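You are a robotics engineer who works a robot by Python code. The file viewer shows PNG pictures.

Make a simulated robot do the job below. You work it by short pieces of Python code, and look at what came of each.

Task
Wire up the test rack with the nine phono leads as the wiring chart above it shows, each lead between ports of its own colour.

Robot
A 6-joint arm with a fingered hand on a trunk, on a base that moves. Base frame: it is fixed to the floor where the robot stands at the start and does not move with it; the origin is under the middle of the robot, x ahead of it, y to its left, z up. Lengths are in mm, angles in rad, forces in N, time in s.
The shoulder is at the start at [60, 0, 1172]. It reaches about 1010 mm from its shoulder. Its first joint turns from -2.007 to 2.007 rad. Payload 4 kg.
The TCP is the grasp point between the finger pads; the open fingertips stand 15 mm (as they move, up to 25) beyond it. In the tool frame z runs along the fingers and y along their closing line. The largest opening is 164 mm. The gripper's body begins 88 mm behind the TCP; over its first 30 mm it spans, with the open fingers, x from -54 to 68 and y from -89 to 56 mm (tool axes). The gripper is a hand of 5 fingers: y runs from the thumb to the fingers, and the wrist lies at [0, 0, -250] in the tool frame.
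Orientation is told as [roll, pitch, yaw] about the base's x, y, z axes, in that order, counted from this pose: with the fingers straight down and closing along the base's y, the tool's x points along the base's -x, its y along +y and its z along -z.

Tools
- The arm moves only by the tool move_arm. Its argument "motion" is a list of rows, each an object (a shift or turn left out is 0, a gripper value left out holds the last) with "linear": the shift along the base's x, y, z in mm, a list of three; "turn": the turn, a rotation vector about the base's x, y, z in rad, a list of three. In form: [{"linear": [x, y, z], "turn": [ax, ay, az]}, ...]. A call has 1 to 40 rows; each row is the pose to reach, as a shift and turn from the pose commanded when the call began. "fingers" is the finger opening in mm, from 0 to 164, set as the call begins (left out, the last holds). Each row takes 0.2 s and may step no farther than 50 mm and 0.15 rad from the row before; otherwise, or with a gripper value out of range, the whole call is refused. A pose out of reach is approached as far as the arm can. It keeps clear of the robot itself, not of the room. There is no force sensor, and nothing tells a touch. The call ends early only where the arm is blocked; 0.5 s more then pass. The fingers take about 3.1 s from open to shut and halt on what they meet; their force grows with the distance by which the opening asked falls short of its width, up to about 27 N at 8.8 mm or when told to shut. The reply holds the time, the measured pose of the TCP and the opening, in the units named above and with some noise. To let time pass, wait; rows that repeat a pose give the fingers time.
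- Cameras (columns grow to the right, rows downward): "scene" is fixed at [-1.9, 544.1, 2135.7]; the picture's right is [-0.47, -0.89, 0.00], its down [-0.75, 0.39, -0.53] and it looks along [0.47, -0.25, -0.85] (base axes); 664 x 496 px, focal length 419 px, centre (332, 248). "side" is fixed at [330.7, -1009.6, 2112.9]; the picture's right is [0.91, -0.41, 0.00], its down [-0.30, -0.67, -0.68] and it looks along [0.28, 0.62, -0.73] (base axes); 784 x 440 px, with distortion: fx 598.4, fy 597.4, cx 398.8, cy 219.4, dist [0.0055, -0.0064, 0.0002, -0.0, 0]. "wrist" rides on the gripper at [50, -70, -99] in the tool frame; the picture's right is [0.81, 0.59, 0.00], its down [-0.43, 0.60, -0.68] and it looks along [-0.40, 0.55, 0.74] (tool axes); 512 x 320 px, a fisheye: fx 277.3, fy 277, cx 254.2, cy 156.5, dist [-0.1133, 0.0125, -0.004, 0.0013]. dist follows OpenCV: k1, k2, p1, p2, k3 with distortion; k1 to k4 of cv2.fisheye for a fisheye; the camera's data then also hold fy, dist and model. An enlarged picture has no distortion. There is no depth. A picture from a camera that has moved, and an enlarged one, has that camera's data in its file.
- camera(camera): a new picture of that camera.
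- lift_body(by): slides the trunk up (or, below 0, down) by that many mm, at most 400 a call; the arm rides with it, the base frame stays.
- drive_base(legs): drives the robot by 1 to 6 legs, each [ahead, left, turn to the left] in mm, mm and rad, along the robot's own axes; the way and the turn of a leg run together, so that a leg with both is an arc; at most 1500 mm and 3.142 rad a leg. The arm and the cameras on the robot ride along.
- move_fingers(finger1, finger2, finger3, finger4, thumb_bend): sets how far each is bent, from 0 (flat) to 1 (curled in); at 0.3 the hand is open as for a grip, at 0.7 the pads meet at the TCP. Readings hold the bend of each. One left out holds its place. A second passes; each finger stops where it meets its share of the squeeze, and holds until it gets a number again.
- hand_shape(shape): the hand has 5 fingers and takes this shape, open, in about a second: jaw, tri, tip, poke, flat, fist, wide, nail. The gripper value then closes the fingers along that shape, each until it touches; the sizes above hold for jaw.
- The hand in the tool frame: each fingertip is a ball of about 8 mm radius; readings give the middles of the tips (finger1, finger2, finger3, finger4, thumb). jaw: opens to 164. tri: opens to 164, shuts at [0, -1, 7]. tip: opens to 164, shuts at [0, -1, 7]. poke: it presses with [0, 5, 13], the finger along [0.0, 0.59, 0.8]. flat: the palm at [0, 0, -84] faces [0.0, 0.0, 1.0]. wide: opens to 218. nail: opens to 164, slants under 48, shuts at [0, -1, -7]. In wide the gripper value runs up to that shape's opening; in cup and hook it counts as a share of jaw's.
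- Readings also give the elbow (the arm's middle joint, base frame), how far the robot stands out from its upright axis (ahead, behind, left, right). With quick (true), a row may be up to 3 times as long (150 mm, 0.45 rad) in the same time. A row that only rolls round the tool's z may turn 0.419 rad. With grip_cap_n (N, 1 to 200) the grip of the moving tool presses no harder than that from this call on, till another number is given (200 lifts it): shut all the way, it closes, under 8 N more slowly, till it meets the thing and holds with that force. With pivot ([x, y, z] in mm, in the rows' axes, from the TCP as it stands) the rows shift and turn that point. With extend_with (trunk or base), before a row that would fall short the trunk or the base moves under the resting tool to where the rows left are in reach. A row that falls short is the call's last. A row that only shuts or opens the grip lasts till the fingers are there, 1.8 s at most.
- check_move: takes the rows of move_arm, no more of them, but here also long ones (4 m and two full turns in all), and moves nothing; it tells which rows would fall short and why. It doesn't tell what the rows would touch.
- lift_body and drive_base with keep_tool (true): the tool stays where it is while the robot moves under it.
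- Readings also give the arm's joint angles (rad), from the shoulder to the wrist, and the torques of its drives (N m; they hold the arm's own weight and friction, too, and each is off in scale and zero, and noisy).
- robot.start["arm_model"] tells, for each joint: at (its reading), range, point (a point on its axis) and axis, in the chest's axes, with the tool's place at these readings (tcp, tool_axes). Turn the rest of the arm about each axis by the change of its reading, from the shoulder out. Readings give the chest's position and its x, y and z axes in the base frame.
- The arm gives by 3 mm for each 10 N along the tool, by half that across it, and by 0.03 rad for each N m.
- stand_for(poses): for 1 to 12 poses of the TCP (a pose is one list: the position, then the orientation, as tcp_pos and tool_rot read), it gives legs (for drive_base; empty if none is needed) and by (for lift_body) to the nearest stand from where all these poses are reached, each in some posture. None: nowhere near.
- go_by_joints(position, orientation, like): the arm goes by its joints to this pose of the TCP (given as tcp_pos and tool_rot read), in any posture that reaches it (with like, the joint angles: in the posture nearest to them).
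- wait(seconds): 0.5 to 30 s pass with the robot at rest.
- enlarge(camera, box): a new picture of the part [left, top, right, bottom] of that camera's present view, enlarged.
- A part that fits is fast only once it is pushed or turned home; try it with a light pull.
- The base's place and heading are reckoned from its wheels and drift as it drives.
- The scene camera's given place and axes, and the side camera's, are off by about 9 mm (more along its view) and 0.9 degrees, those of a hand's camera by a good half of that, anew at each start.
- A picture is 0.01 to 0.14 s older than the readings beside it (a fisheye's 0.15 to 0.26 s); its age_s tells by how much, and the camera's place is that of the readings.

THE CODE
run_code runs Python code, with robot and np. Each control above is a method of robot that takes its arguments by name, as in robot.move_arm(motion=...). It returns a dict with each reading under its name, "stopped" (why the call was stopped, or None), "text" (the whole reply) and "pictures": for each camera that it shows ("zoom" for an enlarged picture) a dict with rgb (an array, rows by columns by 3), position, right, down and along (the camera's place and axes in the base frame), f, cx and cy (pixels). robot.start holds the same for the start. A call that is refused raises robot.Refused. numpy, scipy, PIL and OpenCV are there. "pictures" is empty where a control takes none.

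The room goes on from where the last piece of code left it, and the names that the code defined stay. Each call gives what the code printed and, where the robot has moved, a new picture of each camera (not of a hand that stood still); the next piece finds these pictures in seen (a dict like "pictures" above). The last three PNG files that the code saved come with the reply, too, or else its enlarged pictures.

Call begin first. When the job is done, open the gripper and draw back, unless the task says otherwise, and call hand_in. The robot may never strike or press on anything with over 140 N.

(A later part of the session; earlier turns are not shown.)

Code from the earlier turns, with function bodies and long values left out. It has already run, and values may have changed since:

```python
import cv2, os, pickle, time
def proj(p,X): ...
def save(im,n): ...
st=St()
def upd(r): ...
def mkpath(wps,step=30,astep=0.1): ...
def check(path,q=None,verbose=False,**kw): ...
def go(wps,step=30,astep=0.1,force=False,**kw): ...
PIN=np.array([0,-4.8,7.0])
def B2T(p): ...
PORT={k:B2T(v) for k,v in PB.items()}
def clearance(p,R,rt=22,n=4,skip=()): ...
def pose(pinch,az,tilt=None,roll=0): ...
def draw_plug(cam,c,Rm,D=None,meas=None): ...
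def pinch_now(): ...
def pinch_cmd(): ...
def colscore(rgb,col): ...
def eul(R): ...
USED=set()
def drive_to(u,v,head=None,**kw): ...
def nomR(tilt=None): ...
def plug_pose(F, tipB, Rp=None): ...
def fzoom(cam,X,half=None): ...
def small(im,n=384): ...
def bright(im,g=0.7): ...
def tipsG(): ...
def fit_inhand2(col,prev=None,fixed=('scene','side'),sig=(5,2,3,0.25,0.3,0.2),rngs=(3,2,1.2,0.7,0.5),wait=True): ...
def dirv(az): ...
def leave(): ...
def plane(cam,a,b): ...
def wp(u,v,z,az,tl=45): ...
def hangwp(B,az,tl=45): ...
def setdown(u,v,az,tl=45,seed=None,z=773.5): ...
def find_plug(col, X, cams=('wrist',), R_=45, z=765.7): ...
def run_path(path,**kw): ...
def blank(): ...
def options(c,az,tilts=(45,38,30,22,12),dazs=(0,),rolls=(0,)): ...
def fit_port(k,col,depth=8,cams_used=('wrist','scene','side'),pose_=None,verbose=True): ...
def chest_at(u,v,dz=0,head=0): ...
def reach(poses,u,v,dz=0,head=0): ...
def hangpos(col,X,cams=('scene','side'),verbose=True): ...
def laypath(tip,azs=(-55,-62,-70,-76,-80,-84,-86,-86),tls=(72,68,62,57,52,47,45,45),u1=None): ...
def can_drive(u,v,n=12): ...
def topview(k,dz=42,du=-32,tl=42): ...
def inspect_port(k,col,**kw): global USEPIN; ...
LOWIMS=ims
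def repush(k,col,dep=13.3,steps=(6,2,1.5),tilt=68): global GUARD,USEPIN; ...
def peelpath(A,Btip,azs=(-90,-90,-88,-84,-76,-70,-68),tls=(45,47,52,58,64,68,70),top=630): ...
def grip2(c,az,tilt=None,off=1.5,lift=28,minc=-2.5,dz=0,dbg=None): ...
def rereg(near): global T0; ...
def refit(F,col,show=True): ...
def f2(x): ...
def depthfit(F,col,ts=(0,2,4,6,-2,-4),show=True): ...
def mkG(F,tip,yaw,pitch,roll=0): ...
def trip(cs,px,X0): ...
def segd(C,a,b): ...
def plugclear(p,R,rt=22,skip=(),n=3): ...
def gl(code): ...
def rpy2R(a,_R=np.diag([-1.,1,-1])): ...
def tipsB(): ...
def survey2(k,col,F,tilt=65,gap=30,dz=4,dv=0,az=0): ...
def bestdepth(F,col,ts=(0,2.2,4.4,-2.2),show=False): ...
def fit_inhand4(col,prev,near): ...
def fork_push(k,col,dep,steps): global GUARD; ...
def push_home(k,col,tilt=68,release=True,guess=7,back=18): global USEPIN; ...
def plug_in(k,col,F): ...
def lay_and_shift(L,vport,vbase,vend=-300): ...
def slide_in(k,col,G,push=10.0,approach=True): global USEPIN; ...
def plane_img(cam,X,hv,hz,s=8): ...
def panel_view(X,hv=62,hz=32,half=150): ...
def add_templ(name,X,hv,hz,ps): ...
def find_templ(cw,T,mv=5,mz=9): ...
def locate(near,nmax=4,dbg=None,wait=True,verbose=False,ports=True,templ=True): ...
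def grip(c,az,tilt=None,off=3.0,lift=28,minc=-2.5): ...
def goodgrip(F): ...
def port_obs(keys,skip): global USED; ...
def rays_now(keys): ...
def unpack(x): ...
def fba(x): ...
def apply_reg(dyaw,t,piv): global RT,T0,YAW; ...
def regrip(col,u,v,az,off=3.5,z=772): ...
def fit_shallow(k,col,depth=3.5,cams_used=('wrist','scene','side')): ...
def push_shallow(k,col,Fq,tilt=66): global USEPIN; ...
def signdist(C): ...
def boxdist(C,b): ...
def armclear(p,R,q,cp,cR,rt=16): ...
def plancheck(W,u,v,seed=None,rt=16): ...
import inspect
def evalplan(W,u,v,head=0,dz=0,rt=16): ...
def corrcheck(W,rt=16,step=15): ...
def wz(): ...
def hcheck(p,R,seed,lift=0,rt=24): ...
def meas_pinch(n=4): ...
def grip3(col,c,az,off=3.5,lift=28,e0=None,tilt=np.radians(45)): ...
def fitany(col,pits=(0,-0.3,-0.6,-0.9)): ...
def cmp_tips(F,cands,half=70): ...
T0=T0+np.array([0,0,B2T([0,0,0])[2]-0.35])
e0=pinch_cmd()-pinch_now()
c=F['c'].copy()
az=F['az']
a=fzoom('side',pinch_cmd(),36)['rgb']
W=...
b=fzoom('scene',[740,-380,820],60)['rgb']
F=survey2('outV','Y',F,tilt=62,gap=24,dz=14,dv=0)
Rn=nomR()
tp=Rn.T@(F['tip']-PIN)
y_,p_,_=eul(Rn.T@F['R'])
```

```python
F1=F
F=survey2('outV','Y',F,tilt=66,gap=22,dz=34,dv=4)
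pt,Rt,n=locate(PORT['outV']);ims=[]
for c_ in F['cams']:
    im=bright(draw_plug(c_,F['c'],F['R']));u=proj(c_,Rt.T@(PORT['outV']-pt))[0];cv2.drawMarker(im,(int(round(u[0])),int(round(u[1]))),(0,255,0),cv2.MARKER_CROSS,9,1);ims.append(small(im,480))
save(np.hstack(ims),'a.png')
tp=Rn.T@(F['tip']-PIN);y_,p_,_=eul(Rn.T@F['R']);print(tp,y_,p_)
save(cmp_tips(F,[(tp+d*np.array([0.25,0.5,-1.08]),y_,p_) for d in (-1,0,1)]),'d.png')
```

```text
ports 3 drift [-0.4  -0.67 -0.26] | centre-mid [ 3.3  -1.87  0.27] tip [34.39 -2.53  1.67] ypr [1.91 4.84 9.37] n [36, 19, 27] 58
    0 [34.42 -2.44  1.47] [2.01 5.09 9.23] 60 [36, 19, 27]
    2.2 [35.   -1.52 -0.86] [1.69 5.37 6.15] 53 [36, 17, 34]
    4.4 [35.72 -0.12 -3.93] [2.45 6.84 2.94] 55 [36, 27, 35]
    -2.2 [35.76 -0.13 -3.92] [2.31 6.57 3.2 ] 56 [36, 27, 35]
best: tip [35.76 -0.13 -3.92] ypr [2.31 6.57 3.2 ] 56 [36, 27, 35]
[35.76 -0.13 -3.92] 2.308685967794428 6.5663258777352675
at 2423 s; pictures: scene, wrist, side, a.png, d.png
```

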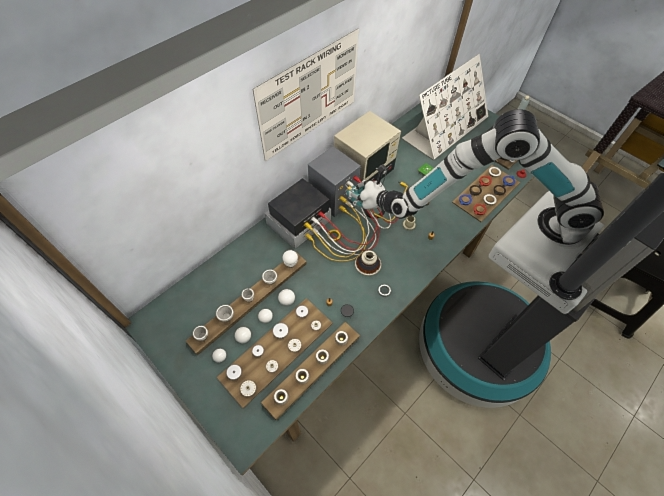

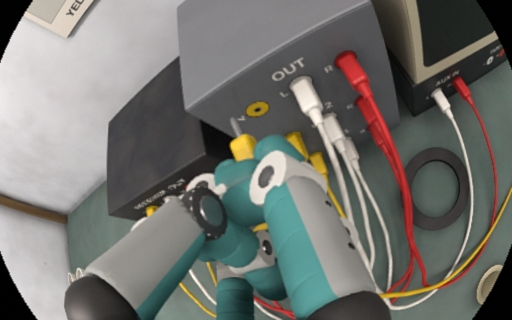

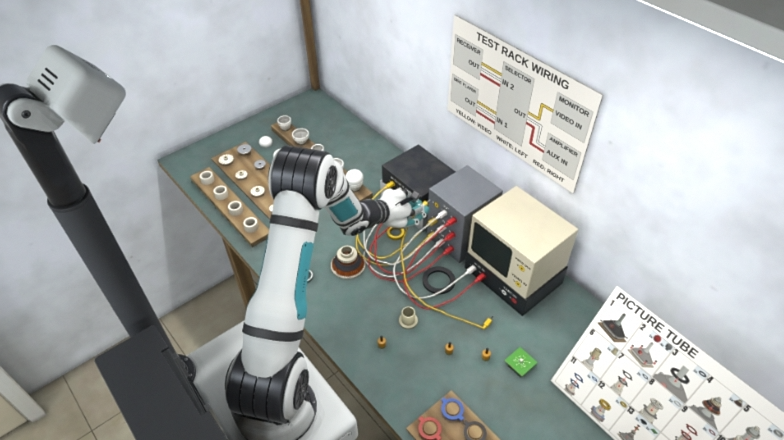

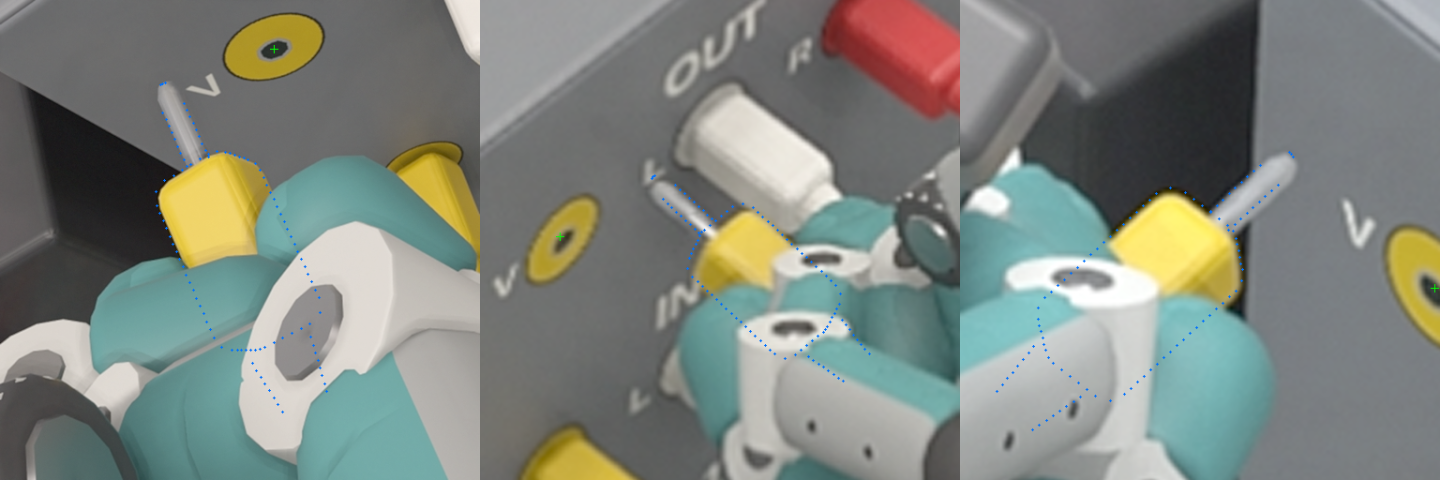

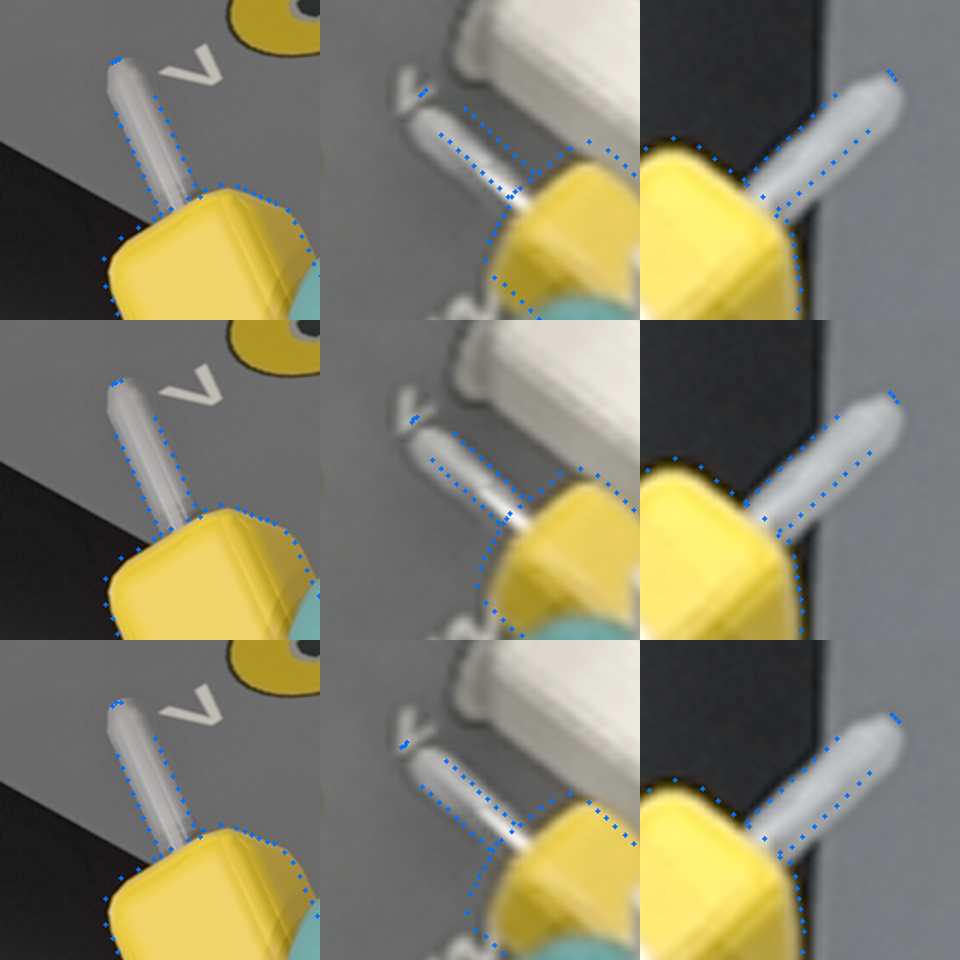

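```python
G=mkG(F,[35.4,0.2,-4.55],3.2,7.5,3)
Fq=plug_in('outV','Y',G)
```

```text
servo ports 3 err [0.4  0.24 0.19]
tip shift in picture [ 0.41 -0.78 -0.15] 30
servo ports 3 err [ 0.11  0.36 -0.27]
tip shift in picture [-0.25 -0.06 -0.15] 26
outV depth 7.3 ypr [-1.  0.  5.] 18 / 18
hand-model tip [ 8.3  -0.05  0.65] [ -9.8 -10.8   7.8  12.8 -11.    9.4]
outV depth 7.0 ypr [ 1. -0.  4.] 54 / 55
outV depth 12.5 ypr [ 1. -0.  3.] 38 / 39
  pushed 8 fork [-33.94   0.1    0.47] [ -8.6 -16.2   6.   11.3 -16.2   7.2] j1,j6 [2.33 1.5 ]
outV depth 14.1 ypr [-0. -0. -5.] 34 / 35
  pushed 11 fork [-33.8   -0.22  -1.95] [-10.7 -11.    7.1   8.9 -11.    6.5] j1,j6 [2.56 2.77]
outV depth 13.9 ypr [ 1.  0. -4.] 53 / 55
HOME outV
at 2450 s; pictures: scene, wrist, side, d.png
```

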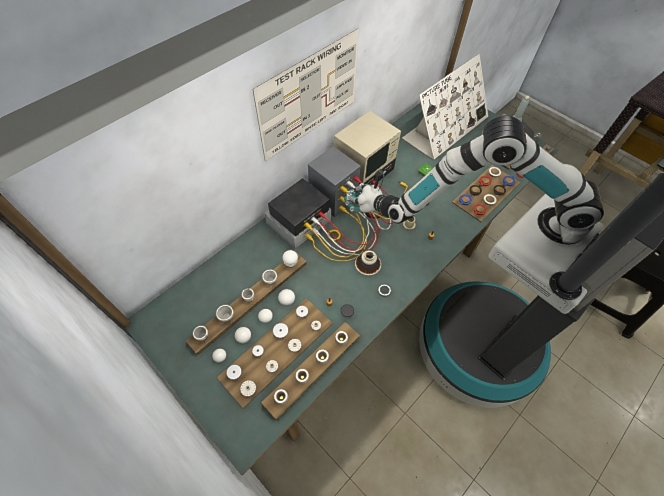

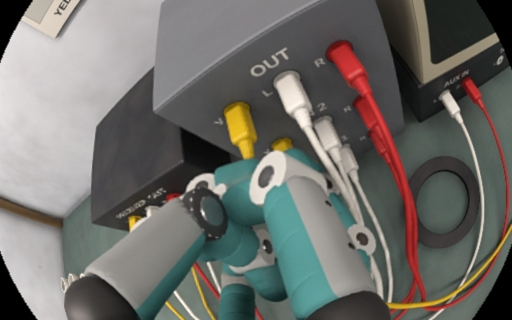

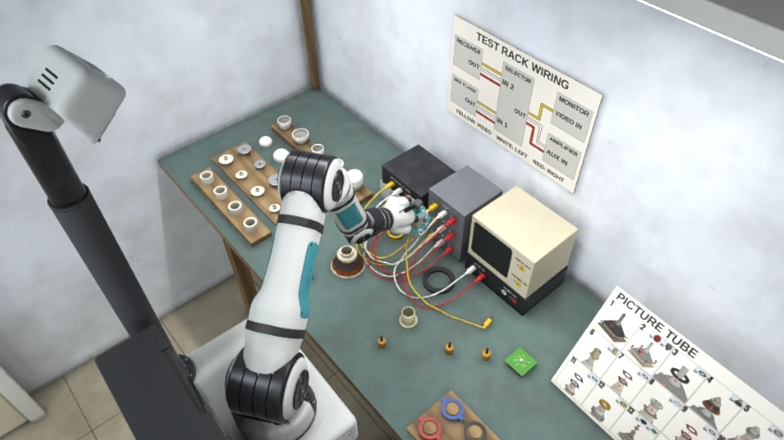

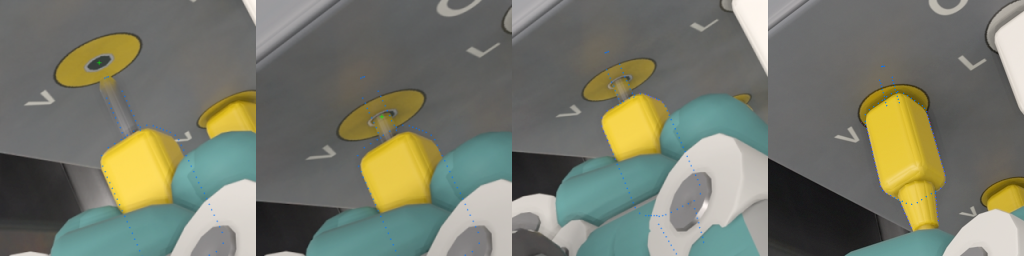

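```python
leave();go([wp(740,-300,1040,-5,52),wp(720,-480,1030,-8,48)],step=25)
r_=can_drive(50,-775);print(r_);assert r_[1]>0.05
drive_to(50,-775,keep_tool=True)
W=[wp(735,-520,950,-3,50),wp(735,-530,890,0,52)];corrcheck(W,26);go(W,step=25);upd(robot.wait(seconds=0.6))
print(rereg(PORT['vin']),B2T([0,0,0])[2])
F=find_plug('Y',(762,-545),cams=('wrist',),R_=40)
a=fzoom('scene',[740,-470,790],55)['rgb'];save(np.hstack([small(F['img'],450),small(a,450)]),'d.png');print(st.q)
c=F['c'].copy();c[2]=765.7;az=F['az'];options(c,az,(45,),(0,-8,-15))
```

```text
(array([-0.66,  0.54,  0.  ,  1.76, -1.3 ,  0.57, -1.31]), 0.3, 0.0)
base [  47.41 -781.      0.47] -0.017
{'sign': 99, 'mon': 99, 'wall': 99} ('pot3', 93.1) 0.64 [-0.54  0.77  1.87 -2.22  0.52 -0.51]
(array([0.46, 0.94, 0.61]), 1) 0.8349232867781211
coarse 0.94 [ 770.5 -549.5  765.7] 6
plug [ 768.34 -550.29  765.98] ypr [11.51 -2.6  -3.05] [82] 78
[-0.54  0.77  0.    1.87 -2.22  0.52 -0.51]
45 0 0 [('pot3', 5.9), ('pot2', 27.8)] [(array([-0.4 ,  1.05,  1.66, -2.79,  0.37, -0.21]), 0.08)]
45 -8 0 [('pot3', 11.9), ('pot2', 24.9)] [(array([-0.44,  1.06,  1.64, -2.43,  0.39, -0.41]), 0.43)]
45 -15 0 [('pot3', 18.3), ('pot2', 23.8)] [(array([-0.48,  1.07,  1.6 , -2.15,  0.43, -0.56]), 0.71)]
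at 2464 s; pictures: scene, wrist, side, d.png
```

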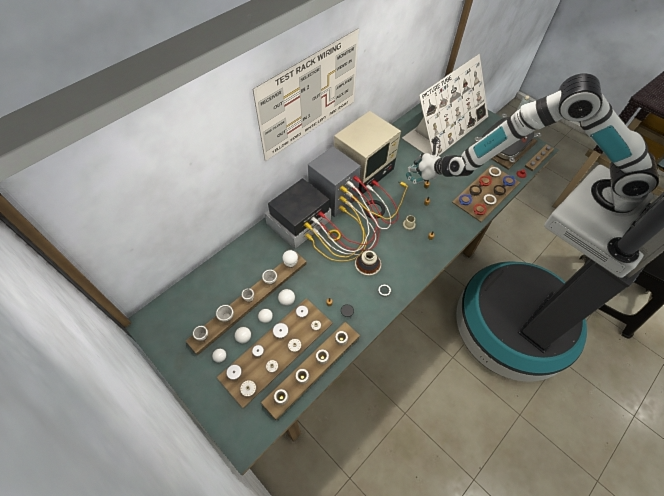

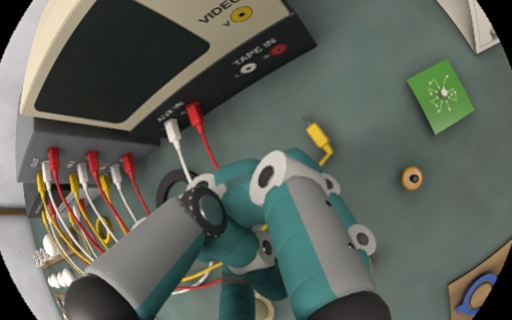

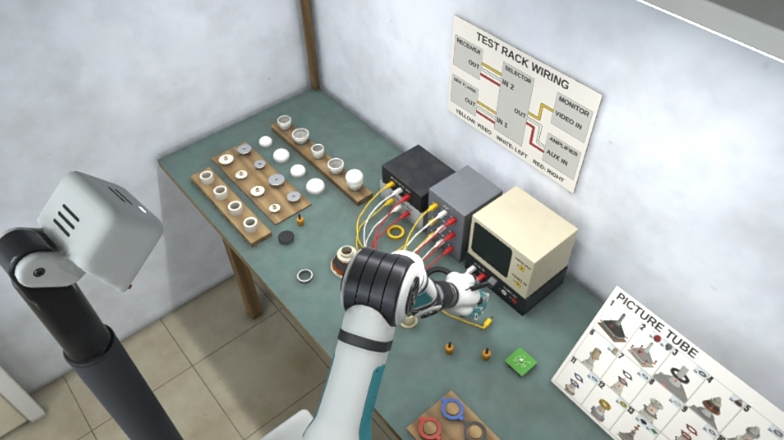

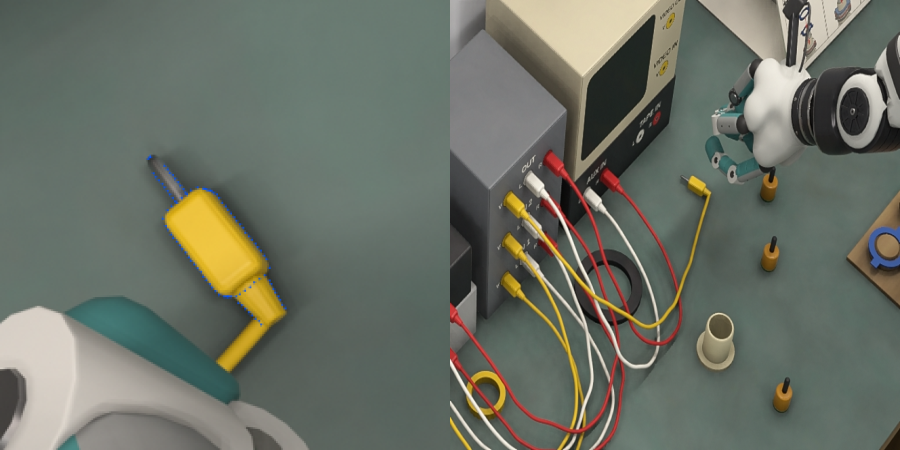

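```python
T0=T0+np.array([0,0,B2T([0,0,0])[2]-0.35])
az=np.radians(4.5)
P=pose(c-24*dirv(az)+[0,0,50],az,np.radians(45));corrcheck([P],26);go([P],step=20);upd(robot.wait(seconds=0.7))
F=find_plug('Y',c[:2],cams=('wrist',),R_=20);e0=pinch_cmd()-pinch_now();assert F['good']>42;im0=F['img']
c=F['c'].copy();c[2]=765.7
grip3('Y',c,az,off=4.0,e0=e0,lift=22);print(st.r['bend'])
F=fit_inhand2('Y',None,fixed=());print(goodgrip(F))
a=fzoom('scene',pinch_cmd(),36)['rgb'];save(np.hstack([small(im0,400),small(F['img'],400),small(a,400)]),'d.png')
```

```text
{'sign': 99, 'mon': 99, 'wall': 99} ('pot3', 24.3) 0.42 [-0.45  0.91  1.78 -2.44  0.39 -0.41]
coarse 0.78 [ 770.84 -549.29  765.7 ] 30
plug [ 768.05 -550.24  765.8 ] ypr [12.43 -0.6  -0.58] [61] 56
offsets [[-1.1, 0.9, 0.5], [-1.8, 0.8, 1.6], [-2.1, 0.9, -0.5], [-2.3, 0.6, -1.0]]
tips [-12.3 -13.1  10.3  10.9 -11.1   8.1] -> [-12.3 -13.1  10.3  10.9 -11.1   8.1] gap 23.4
[0.95, 0.66, 0.64, 0.83, 1.0]
 wrist only: tip [37.15 -0.87  0.83] [ 1.65 -2.68  0.25] 39 39
in hand: centre-mid [ 6.41 -2.3  -2.62] tip [37.15 -0.87  0.83] yaw,pitch(down+),roll [ 1.65 -2.68  0.25] n [39] 39
True
at 2477 s; pictures: scene, wrist, side, d.png
```

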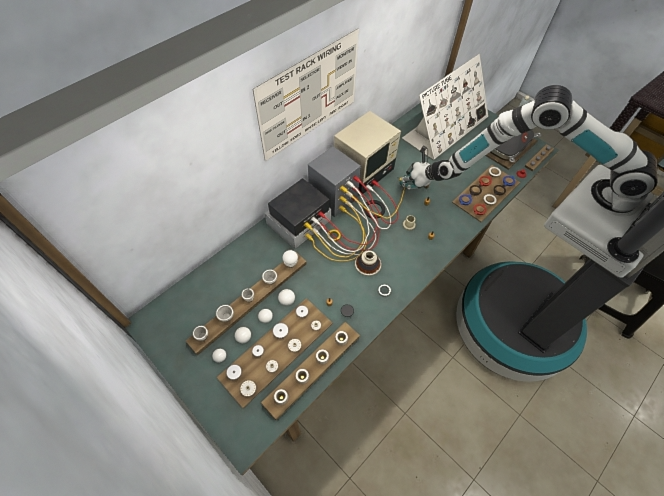

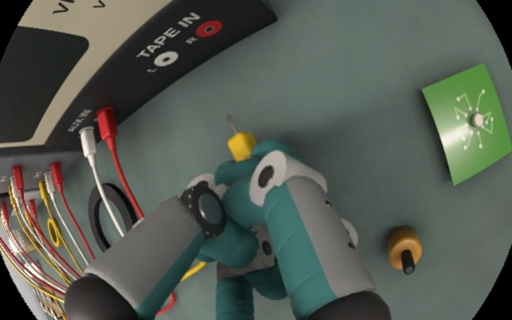

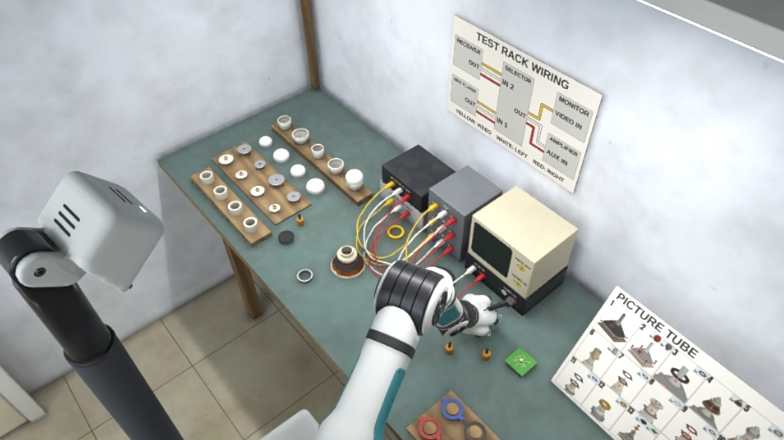

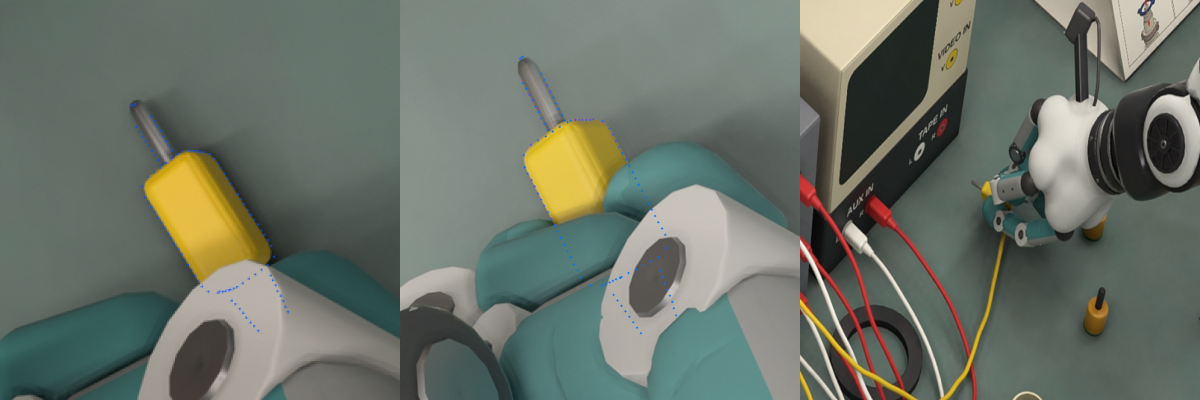

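```python
W1=[wp(778,-552,795,-25,45),wp(782,-556,798,-62,45)]
W2=[wp(765,-545,835,-45,47),wp(755,-548,875,-20,52),wp(778,-558,905,0,58)]
corrcheck(W1+W2,18)
go(W1,step=10,astep=0.07);upd(robot.wait(seconds=0.5));a2=fzoom('side',[750,-510,780],45)['rgb']
go(W2,step=10,astep=0.07);upd(robot.wait(seconds=0.6));b=fzoom('scene',[750,-500,850],45)['rgb'];print(tipsG())
print(rereg(PORT['vin']))
F=fit_inhand2('Y',F,fixed=());print(goodgrip(F))
save(np.hstack([small(a2,420),small(b,420),small(F['img'],420)]),'d.png')
```

```text
{'sign': 99, 'mon': 32.9, 'wall': 99} ('pot3', 21.1) 0.23 [-0.47  0.8   1.83 -2.41  0.58 -0.39]
[-13.5 -13.    9.   11.  -10.9   7. ]
(array([-0.04,  0.26,  0.85]), 3)
 wrist only: tip [38.12  0.42 -1.52] [ 2.95  1.09 -7.94] 41 35
in hand: centre-mid [ 8.13 -2.14 -4.25] tip [38.12  0.42 -1.52] yaw,pitch(down+),roll [ 2.95  1.09 -7.94] n [41] 35
True
at 2488 s; pictures: scene, wrist, side, d.png
```

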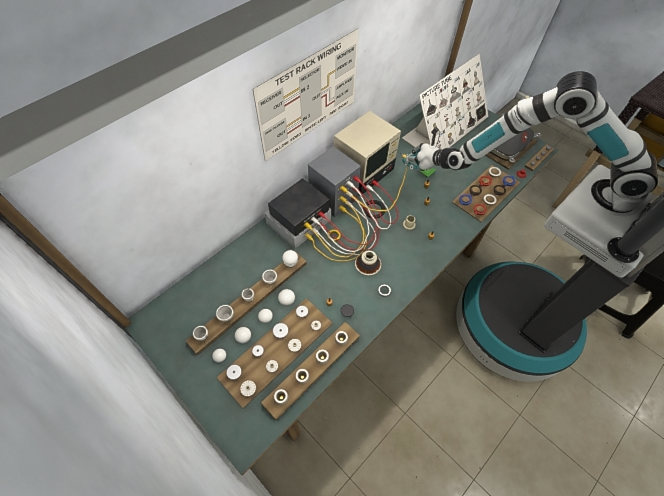

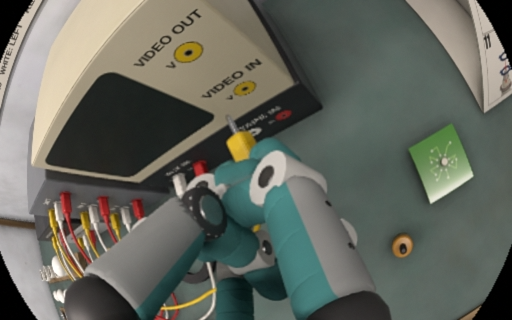

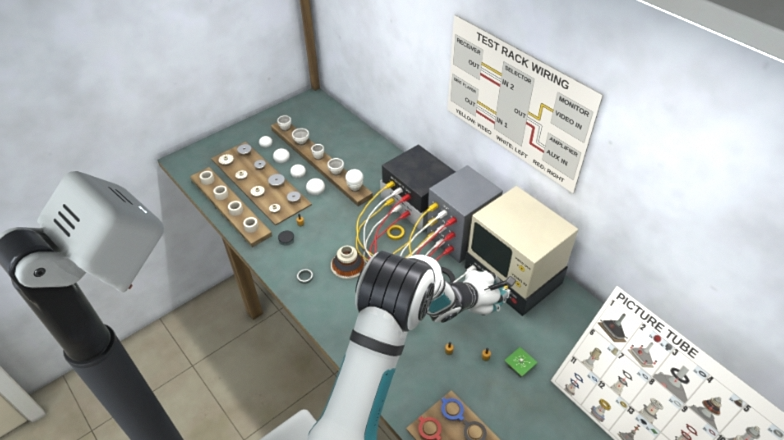

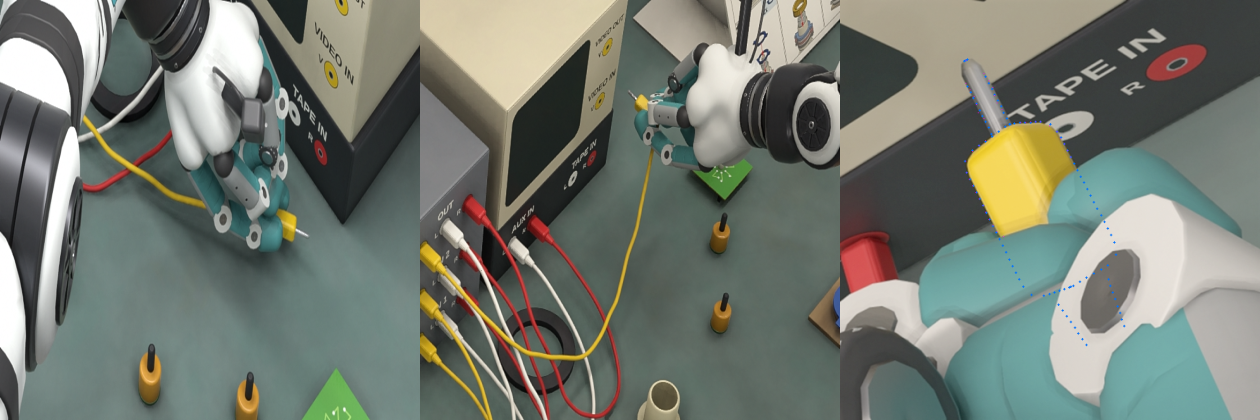

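```python
F=survey2('vin','Y',F,tilt=65,gap=24,dz=16,dv=-4)
pt,Rt,n=locate(PORT['vin']);ims=[]
for c_ in F['cams']:
    im=bright(draw_plug(c_,F['c'],F['R']));u=proj(c_,Rt.T@(PORT['vin']-pt))[0];cv2.drawMarker(im,(int(round(u[0])),int(round(u[1]))),(0,255,0),cv2.MARKER_CROSS,9,1);ims.append(small(im,480))
save(np.hstack(ims),'a.png')
tp=Rn.T@(F['tip']-PIN);y_,p_,_=eul(Rn.T@F['R']);print(tp,y_,p_,tipsG())
save(cmp_tips(F,[(tp+d*np.array([0.25,0.5,-1.08]),y_,p_) for d in (-1,0,1)]),'d.png')
```

```text
ports 3 drift [-0.17  0.84  0.11] | centre-mid [ 8.35 -1.78 -4.95] tip [38.33  0.79 -2.53] ypr [ 2.97  1.79 -7.38] n [41, 41, 15] 79
    0 [38.34  0.78 -2.49] [ 2.95  1.67 -7.29] 79 [41, 41, 15]
    2.2 [38.18  1.75 -4.51] [ 5.58  6.82 -9.23] 67 [42, 41, 15]
    4.4 [37.93  0.12 -0.82] [ 3.16  1.42 -6.23] 57 [41, 8, 15]
    -2.2 [37.93  0.12 -0.83] [ 3.16  1.35 -6.14] 57 [41, 8, 15]
best: tip [38.34  0.78 -2.49] ypr [ 2.95  1.67 -7.29] 79 [41, 41, 15]
[38.34  0.78 -2.49] 2.9541334793148346 1.6728354587351157 [-13.5 -13.    9.   11.  -10.9   7. ]
at 2490 s; pictures: scene, wrist, side, a.png, d.png
```

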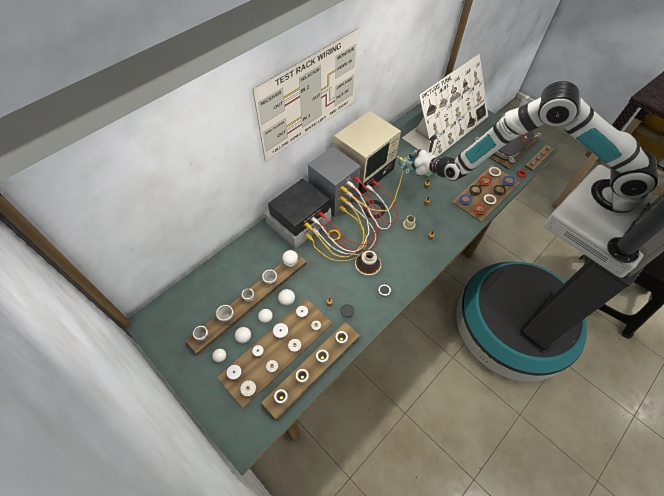

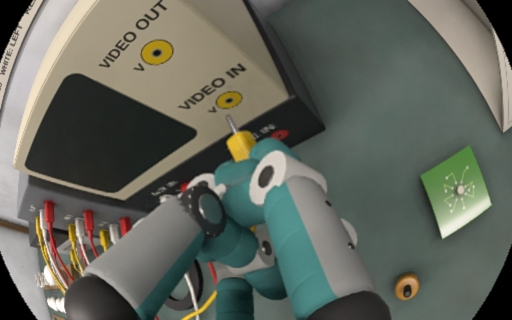

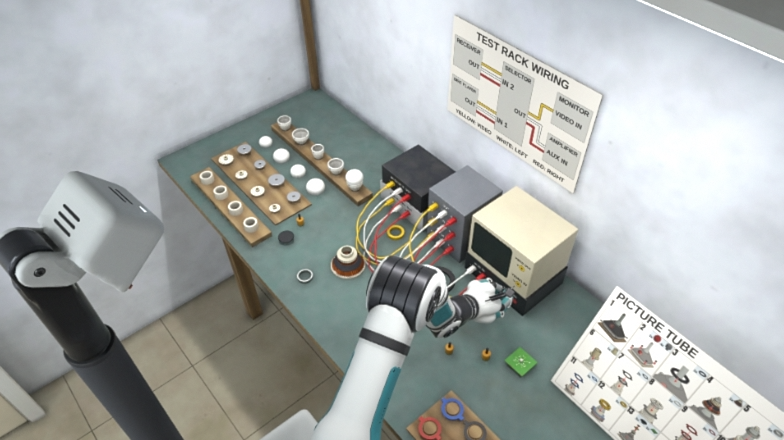

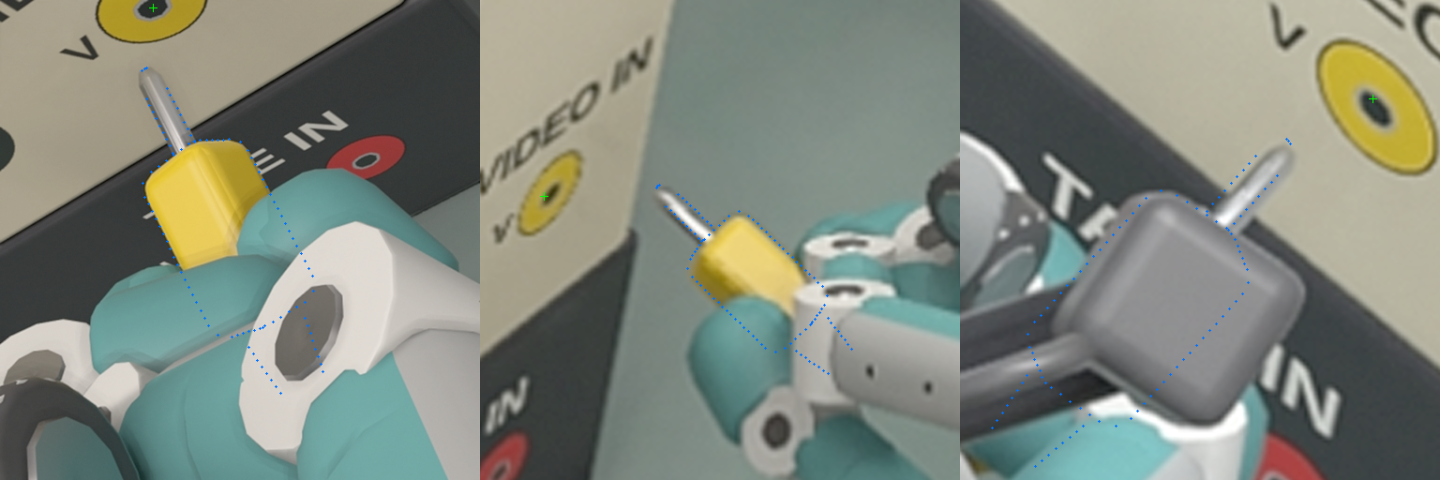

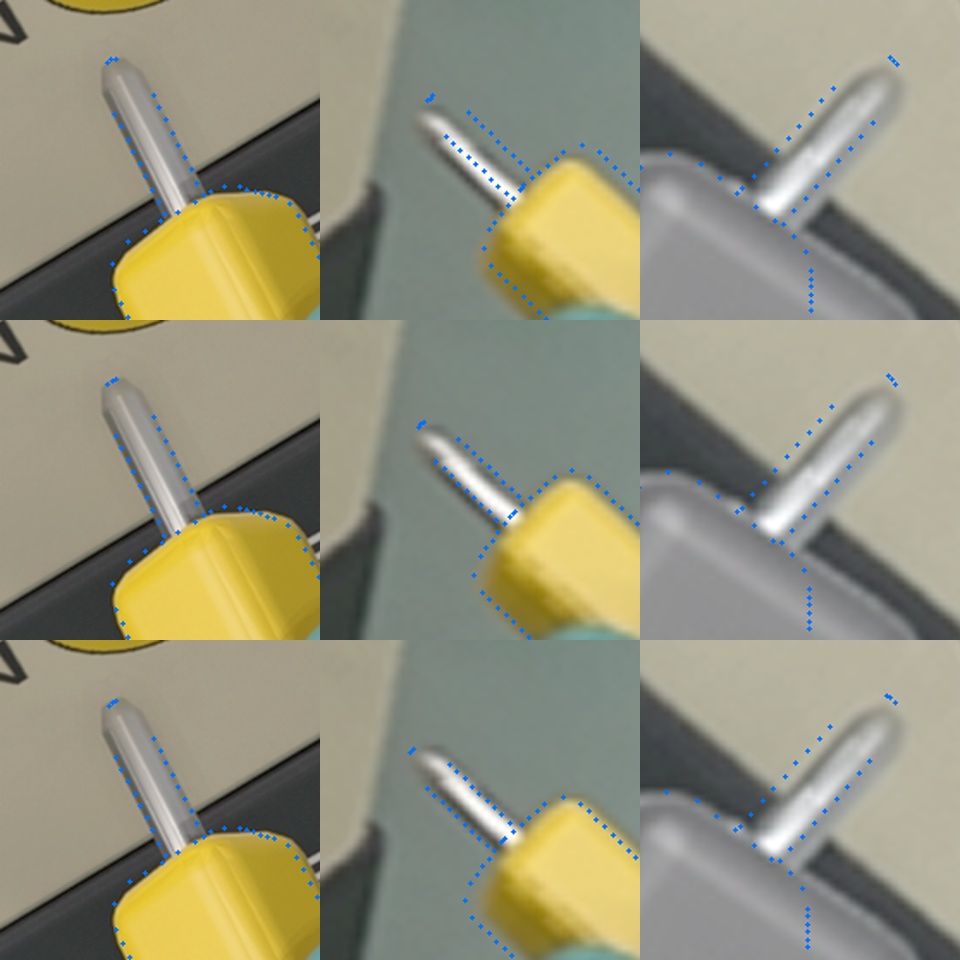

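```python
def debias(F,k,col,pt,Rt):
    G=dict(F);cams=[F['cams'][0]]
    for c_ in F['cams'][1:]:
        th=np.linspace(0,2*np.pi,40);ring=PORT[k]+np.c_[0*th,12*np.cos(th),12*np.sin(th)]
        uv=proj(c_,(ring-pt)@Rt);m=np.zeros(c_['rgb'].shape[:2],np.uint8);cv2.fillPoly(m,[uv.round().astype(np.int32)],1)
        s=colscore(c_['rgb'],col);b=((s>0.7)&(m>0)).astype(np.uint8);cn=max(cv2.findContours(b,cv2.RETR_EXTERNAL,cv2.CHAIN_APPROX_NONE)[0],key=len)
        (x,y),ax,_=cv2.fitEllipse(cn);u=proj(c_,Rt.T@(PORT[k]-pt))[0];print('bias px',np.array([x,y])-u,ax,c_['rgb'].shape)
        d=dict(c_);d['cx']=c_['cx']+x-u[0];d['cy']=c_['cy']+y-u[1];cams.append(d)
    G['cams']=cams;return G
F2=debias(F,'vin','Y',pt,Rt)
save(cmp_tips(F2,[(tp+d*np.array([0.25,0.5,-1.08])-[0.3,0,0],y_+d,p_+2*d) for d in (0,0.7,1.4)]),'d.png')
F3=bestdepth(F2,'Y',show=True)
```

```text
bias px [ 6.34 -3.06] (39.32001876831055, 103.30003356933594) (512, 512, 3)
bias px [4.41 9.6 ] (87.81401824951172, 169.3191375732422) (512, 512, 3)
    0 [38.68  1.42 -3.53] [ 3.25  1.44 -8.78] 76 [41, 41, 15]
    2.2 [38.69  1.42 -3.55] [ 3.23  1.55 -8.81] 74 [41, 41, 15]
    4.4 [38.44  2.58 -5.36] [  6.53   6.4  -11.94] 54 [39, 41, 15]
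    -2.2 [38.3   0.5  -1.76] [ 2.56  0.59 -7.95] 51 [40, 8, 15]
best: tip [38.68  1.42 -3.53] ypr [ 3.25  1.44 -8.78] 76 [41, 41, 15]
at 2490 s; pictures: d.png
```

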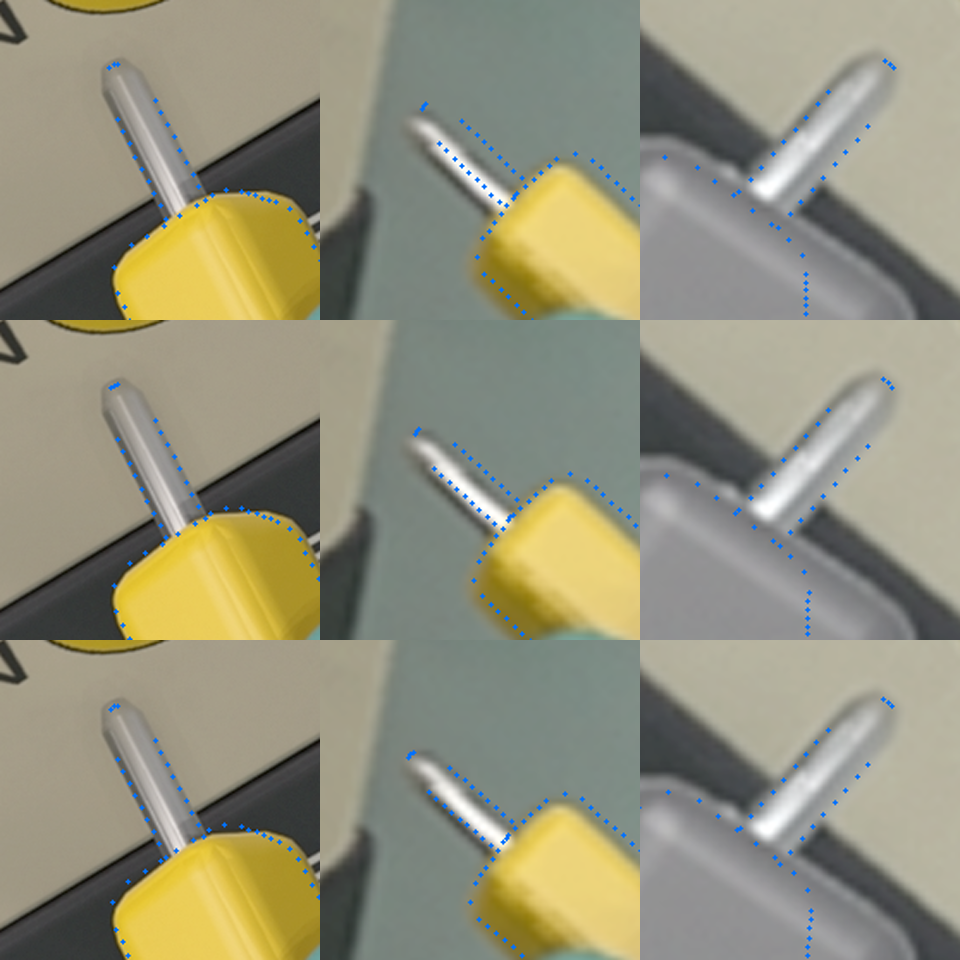

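```python
G=mkG(F2,[38.55,1.42,-3.6],3.3,1.6,-4)
q,e,m,mj=check(mkpath([plug_pose(G,PORT['vin']+[-12,0,0]),plug_pose(G,PORT['vin']+[10,0,0])]));print(q,m);assert m>0.08
Fq,im=slide_in('vin','Y',G);b=fzoom('scene',PORT['vin']+[-35,15,-15],20)['rgb'];save(np.hstack([im,small(b,320)]),'d.png')
```

```text
[-0.42  0.93  0.    1.52 -1.79  0.34 -1.01] 0.40233244888108066
servo ports 3 err [-0.18  0.58 -0.02]
tip shift in picture [ 0.14 -0.25 -0.05] 36
vin depth 6.6 ypr [ 4.  1. -6.] 23 / 23
hand-model tip [9.29 0.86 0.69] [ -9.4 -15.5   8.2  13.3 -12.3   7.8]
at 2499 s; pictures: scene, wrist, side, d.png
```

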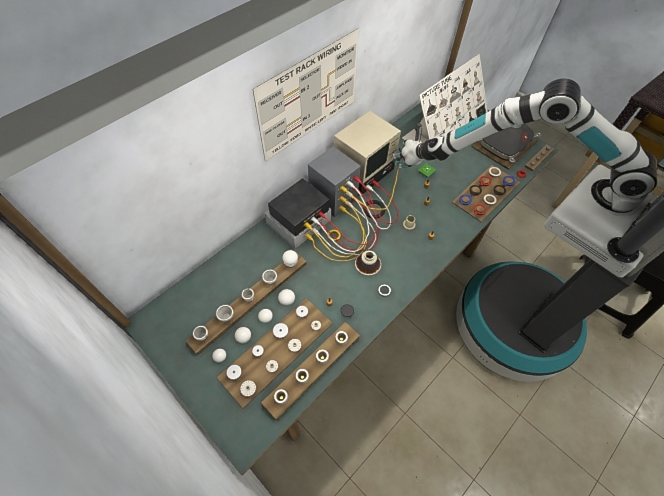

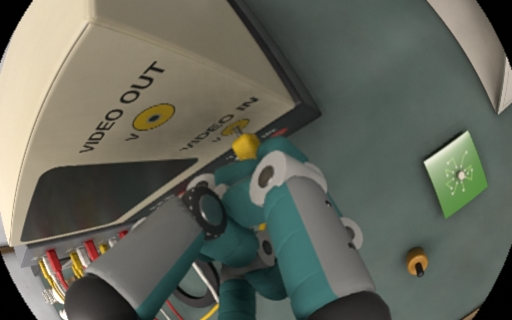

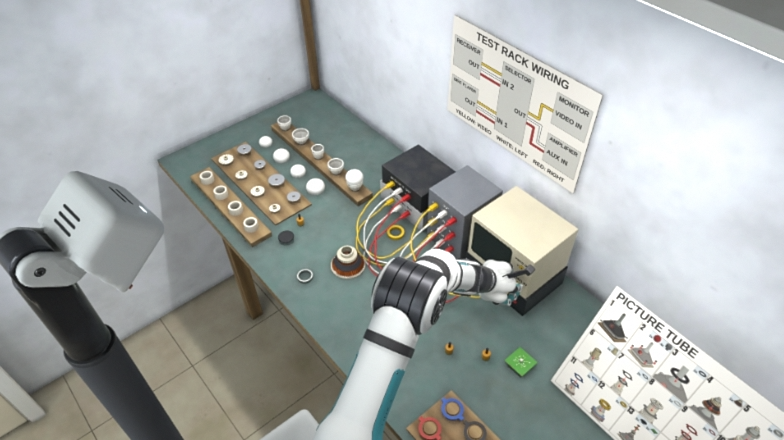

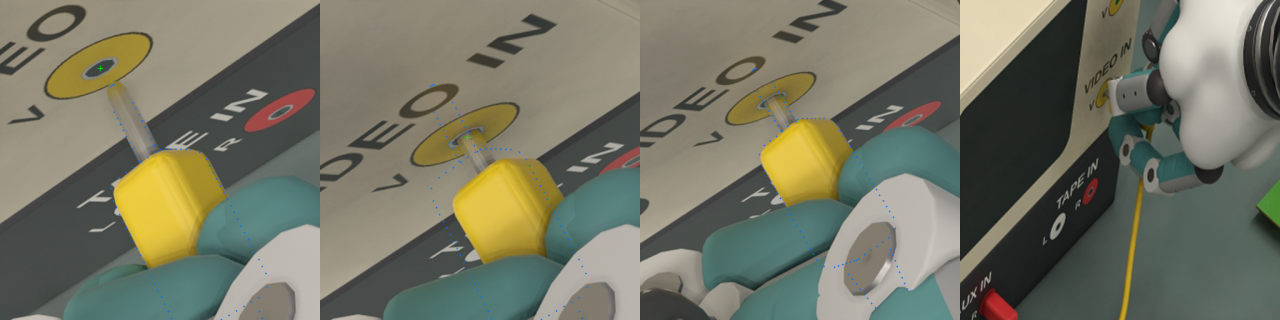

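```python
Fq,im2=push_home('vin','Y',back=13);b=fzoom('scene',PORT['vin']+[-35,15,-15],24)['rgb'];save(np.hstack([im2,small(b,256)]),'d.png')
```

```text
vin depth 6.2 ypr [-1. -1. -7.] 47 / 50
vin depth 5.7 ypr [ 3. -1. -4.] 42 / 43
  pushed 8 fork [-39.08  -0.19  -0.71] [-11.  -14.7   7.3   8.9 -13.7   7.4] j1,j6 [1.91 2.42]
vin depth 12.9 ypr [ 2. -0. -7.] 35 / 36
  pushed 11 fork [-34.16   0.89  -0.33] [ -8.5 -11.6   6.7   9.6 -11.4   6.6] j1,j6 [2.55 2.42]
vin depth 13.6 ypr [ 1.  0. -8.] 54 / 55
HOME vin
at 2515 s; pictures: scene, wrist, side, d.png
```

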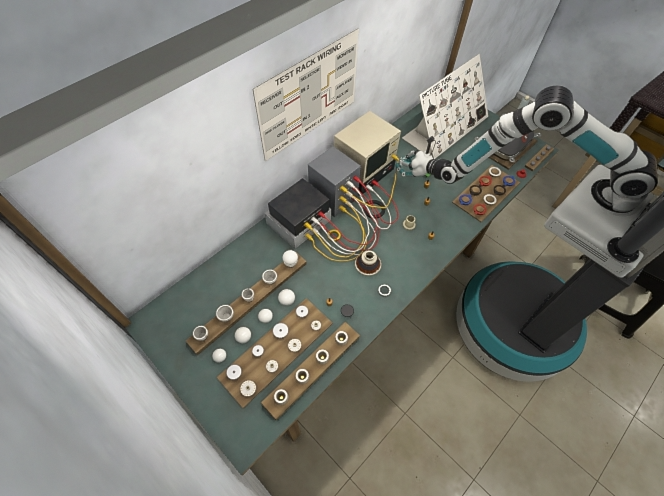

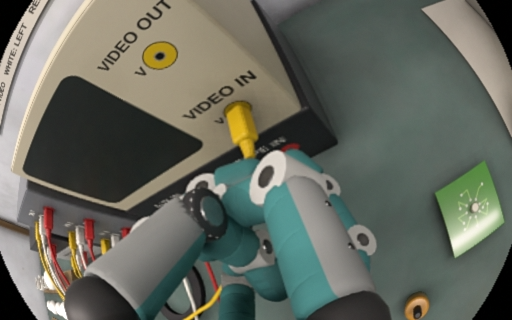

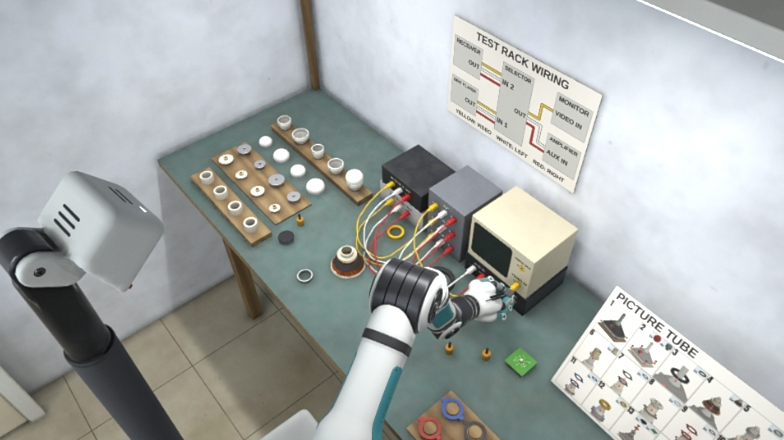

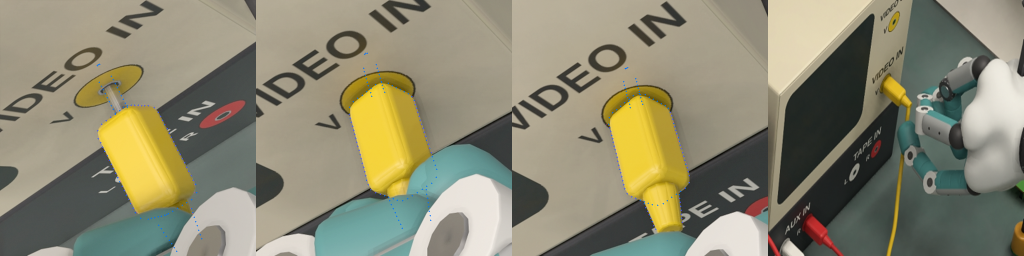

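```python
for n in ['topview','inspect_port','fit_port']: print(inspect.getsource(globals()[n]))
print(type(LOWIMS),len(LOWIMS),sorted(USED),len(USED))
leave();blank()
for k in ('vin','auxR','auxL','outR'):
    P=topview(k);print(k,B2T(P[0]+P[1]@PIN).round(),clearance(*P,24,2),plugclear(*P,24)[:1],reach([P],47,-781))
```

```text
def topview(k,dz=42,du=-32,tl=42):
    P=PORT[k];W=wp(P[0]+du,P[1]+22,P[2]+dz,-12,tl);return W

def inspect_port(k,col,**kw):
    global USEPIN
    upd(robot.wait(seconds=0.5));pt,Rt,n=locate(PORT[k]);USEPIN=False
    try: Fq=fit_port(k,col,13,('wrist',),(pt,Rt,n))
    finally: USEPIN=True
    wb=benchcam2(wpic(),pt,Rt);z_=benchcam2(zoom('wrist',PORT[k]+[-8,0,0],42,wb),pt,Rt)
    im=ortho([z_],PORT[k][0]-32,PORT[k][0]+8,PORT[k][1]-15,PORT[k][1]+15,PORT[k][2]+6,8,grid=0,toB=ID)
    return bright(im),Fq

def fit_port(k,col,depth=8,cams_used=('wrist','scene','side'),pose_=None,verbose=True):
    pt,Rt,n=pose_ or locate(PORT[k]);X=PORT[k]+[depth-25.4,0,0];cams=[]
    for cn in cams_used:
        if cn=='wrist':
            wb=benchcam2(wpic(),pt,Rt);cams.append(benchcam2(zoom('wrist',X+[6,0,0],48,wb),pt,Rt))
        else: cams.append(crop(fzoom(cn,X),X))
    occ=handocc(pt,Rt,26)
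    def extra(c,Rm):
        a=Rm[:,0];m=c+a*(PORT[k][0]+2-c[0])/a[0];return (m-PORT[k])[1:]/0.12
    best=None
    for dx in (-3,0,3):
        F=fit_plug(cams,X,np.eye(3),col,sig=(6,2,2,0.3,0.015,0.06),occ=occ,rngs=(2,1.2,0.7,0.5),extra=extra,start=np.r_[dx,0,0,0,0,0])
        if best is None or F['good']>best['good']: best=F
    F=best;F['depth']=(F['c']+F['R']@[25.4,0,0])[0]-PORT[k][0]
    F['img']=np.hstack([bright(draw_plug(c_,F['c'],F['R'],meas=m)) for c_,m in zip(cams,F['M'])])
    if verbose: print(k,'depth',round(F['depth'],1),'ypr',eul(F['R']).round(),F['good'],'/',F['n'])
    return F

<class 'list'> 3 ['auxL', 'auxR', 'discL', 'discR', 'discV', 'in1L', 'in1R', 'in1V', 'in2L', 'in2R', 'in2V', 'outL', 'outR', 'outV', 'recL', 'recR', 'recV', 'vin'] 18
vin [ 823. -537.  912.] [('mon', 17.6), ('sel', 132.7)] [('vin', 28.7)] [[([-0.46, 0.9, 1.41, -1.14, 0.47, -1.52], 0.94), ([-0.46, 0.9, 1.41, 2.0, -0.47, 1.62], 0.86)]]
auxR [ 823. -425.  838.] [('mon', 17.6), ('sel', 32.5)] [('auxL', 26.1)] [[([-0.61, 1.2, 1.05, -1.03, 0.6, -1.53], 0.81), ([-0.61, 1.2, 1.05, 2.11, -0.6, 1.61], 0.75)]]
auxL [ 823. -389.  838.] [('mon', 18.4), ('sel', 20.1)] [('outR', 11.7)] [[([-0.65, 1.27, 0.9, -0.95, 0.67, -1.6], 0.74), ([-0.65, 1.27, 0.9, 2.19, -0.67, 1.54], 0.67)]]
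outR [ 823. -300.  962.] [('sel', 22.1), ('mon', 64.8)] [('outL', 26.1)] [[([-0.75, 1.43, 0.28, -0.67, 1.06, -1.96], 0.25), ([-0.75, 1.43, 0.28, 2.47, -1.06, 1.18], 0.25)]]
at 2518 s; pictures: scene, wrist, side, d.png
```

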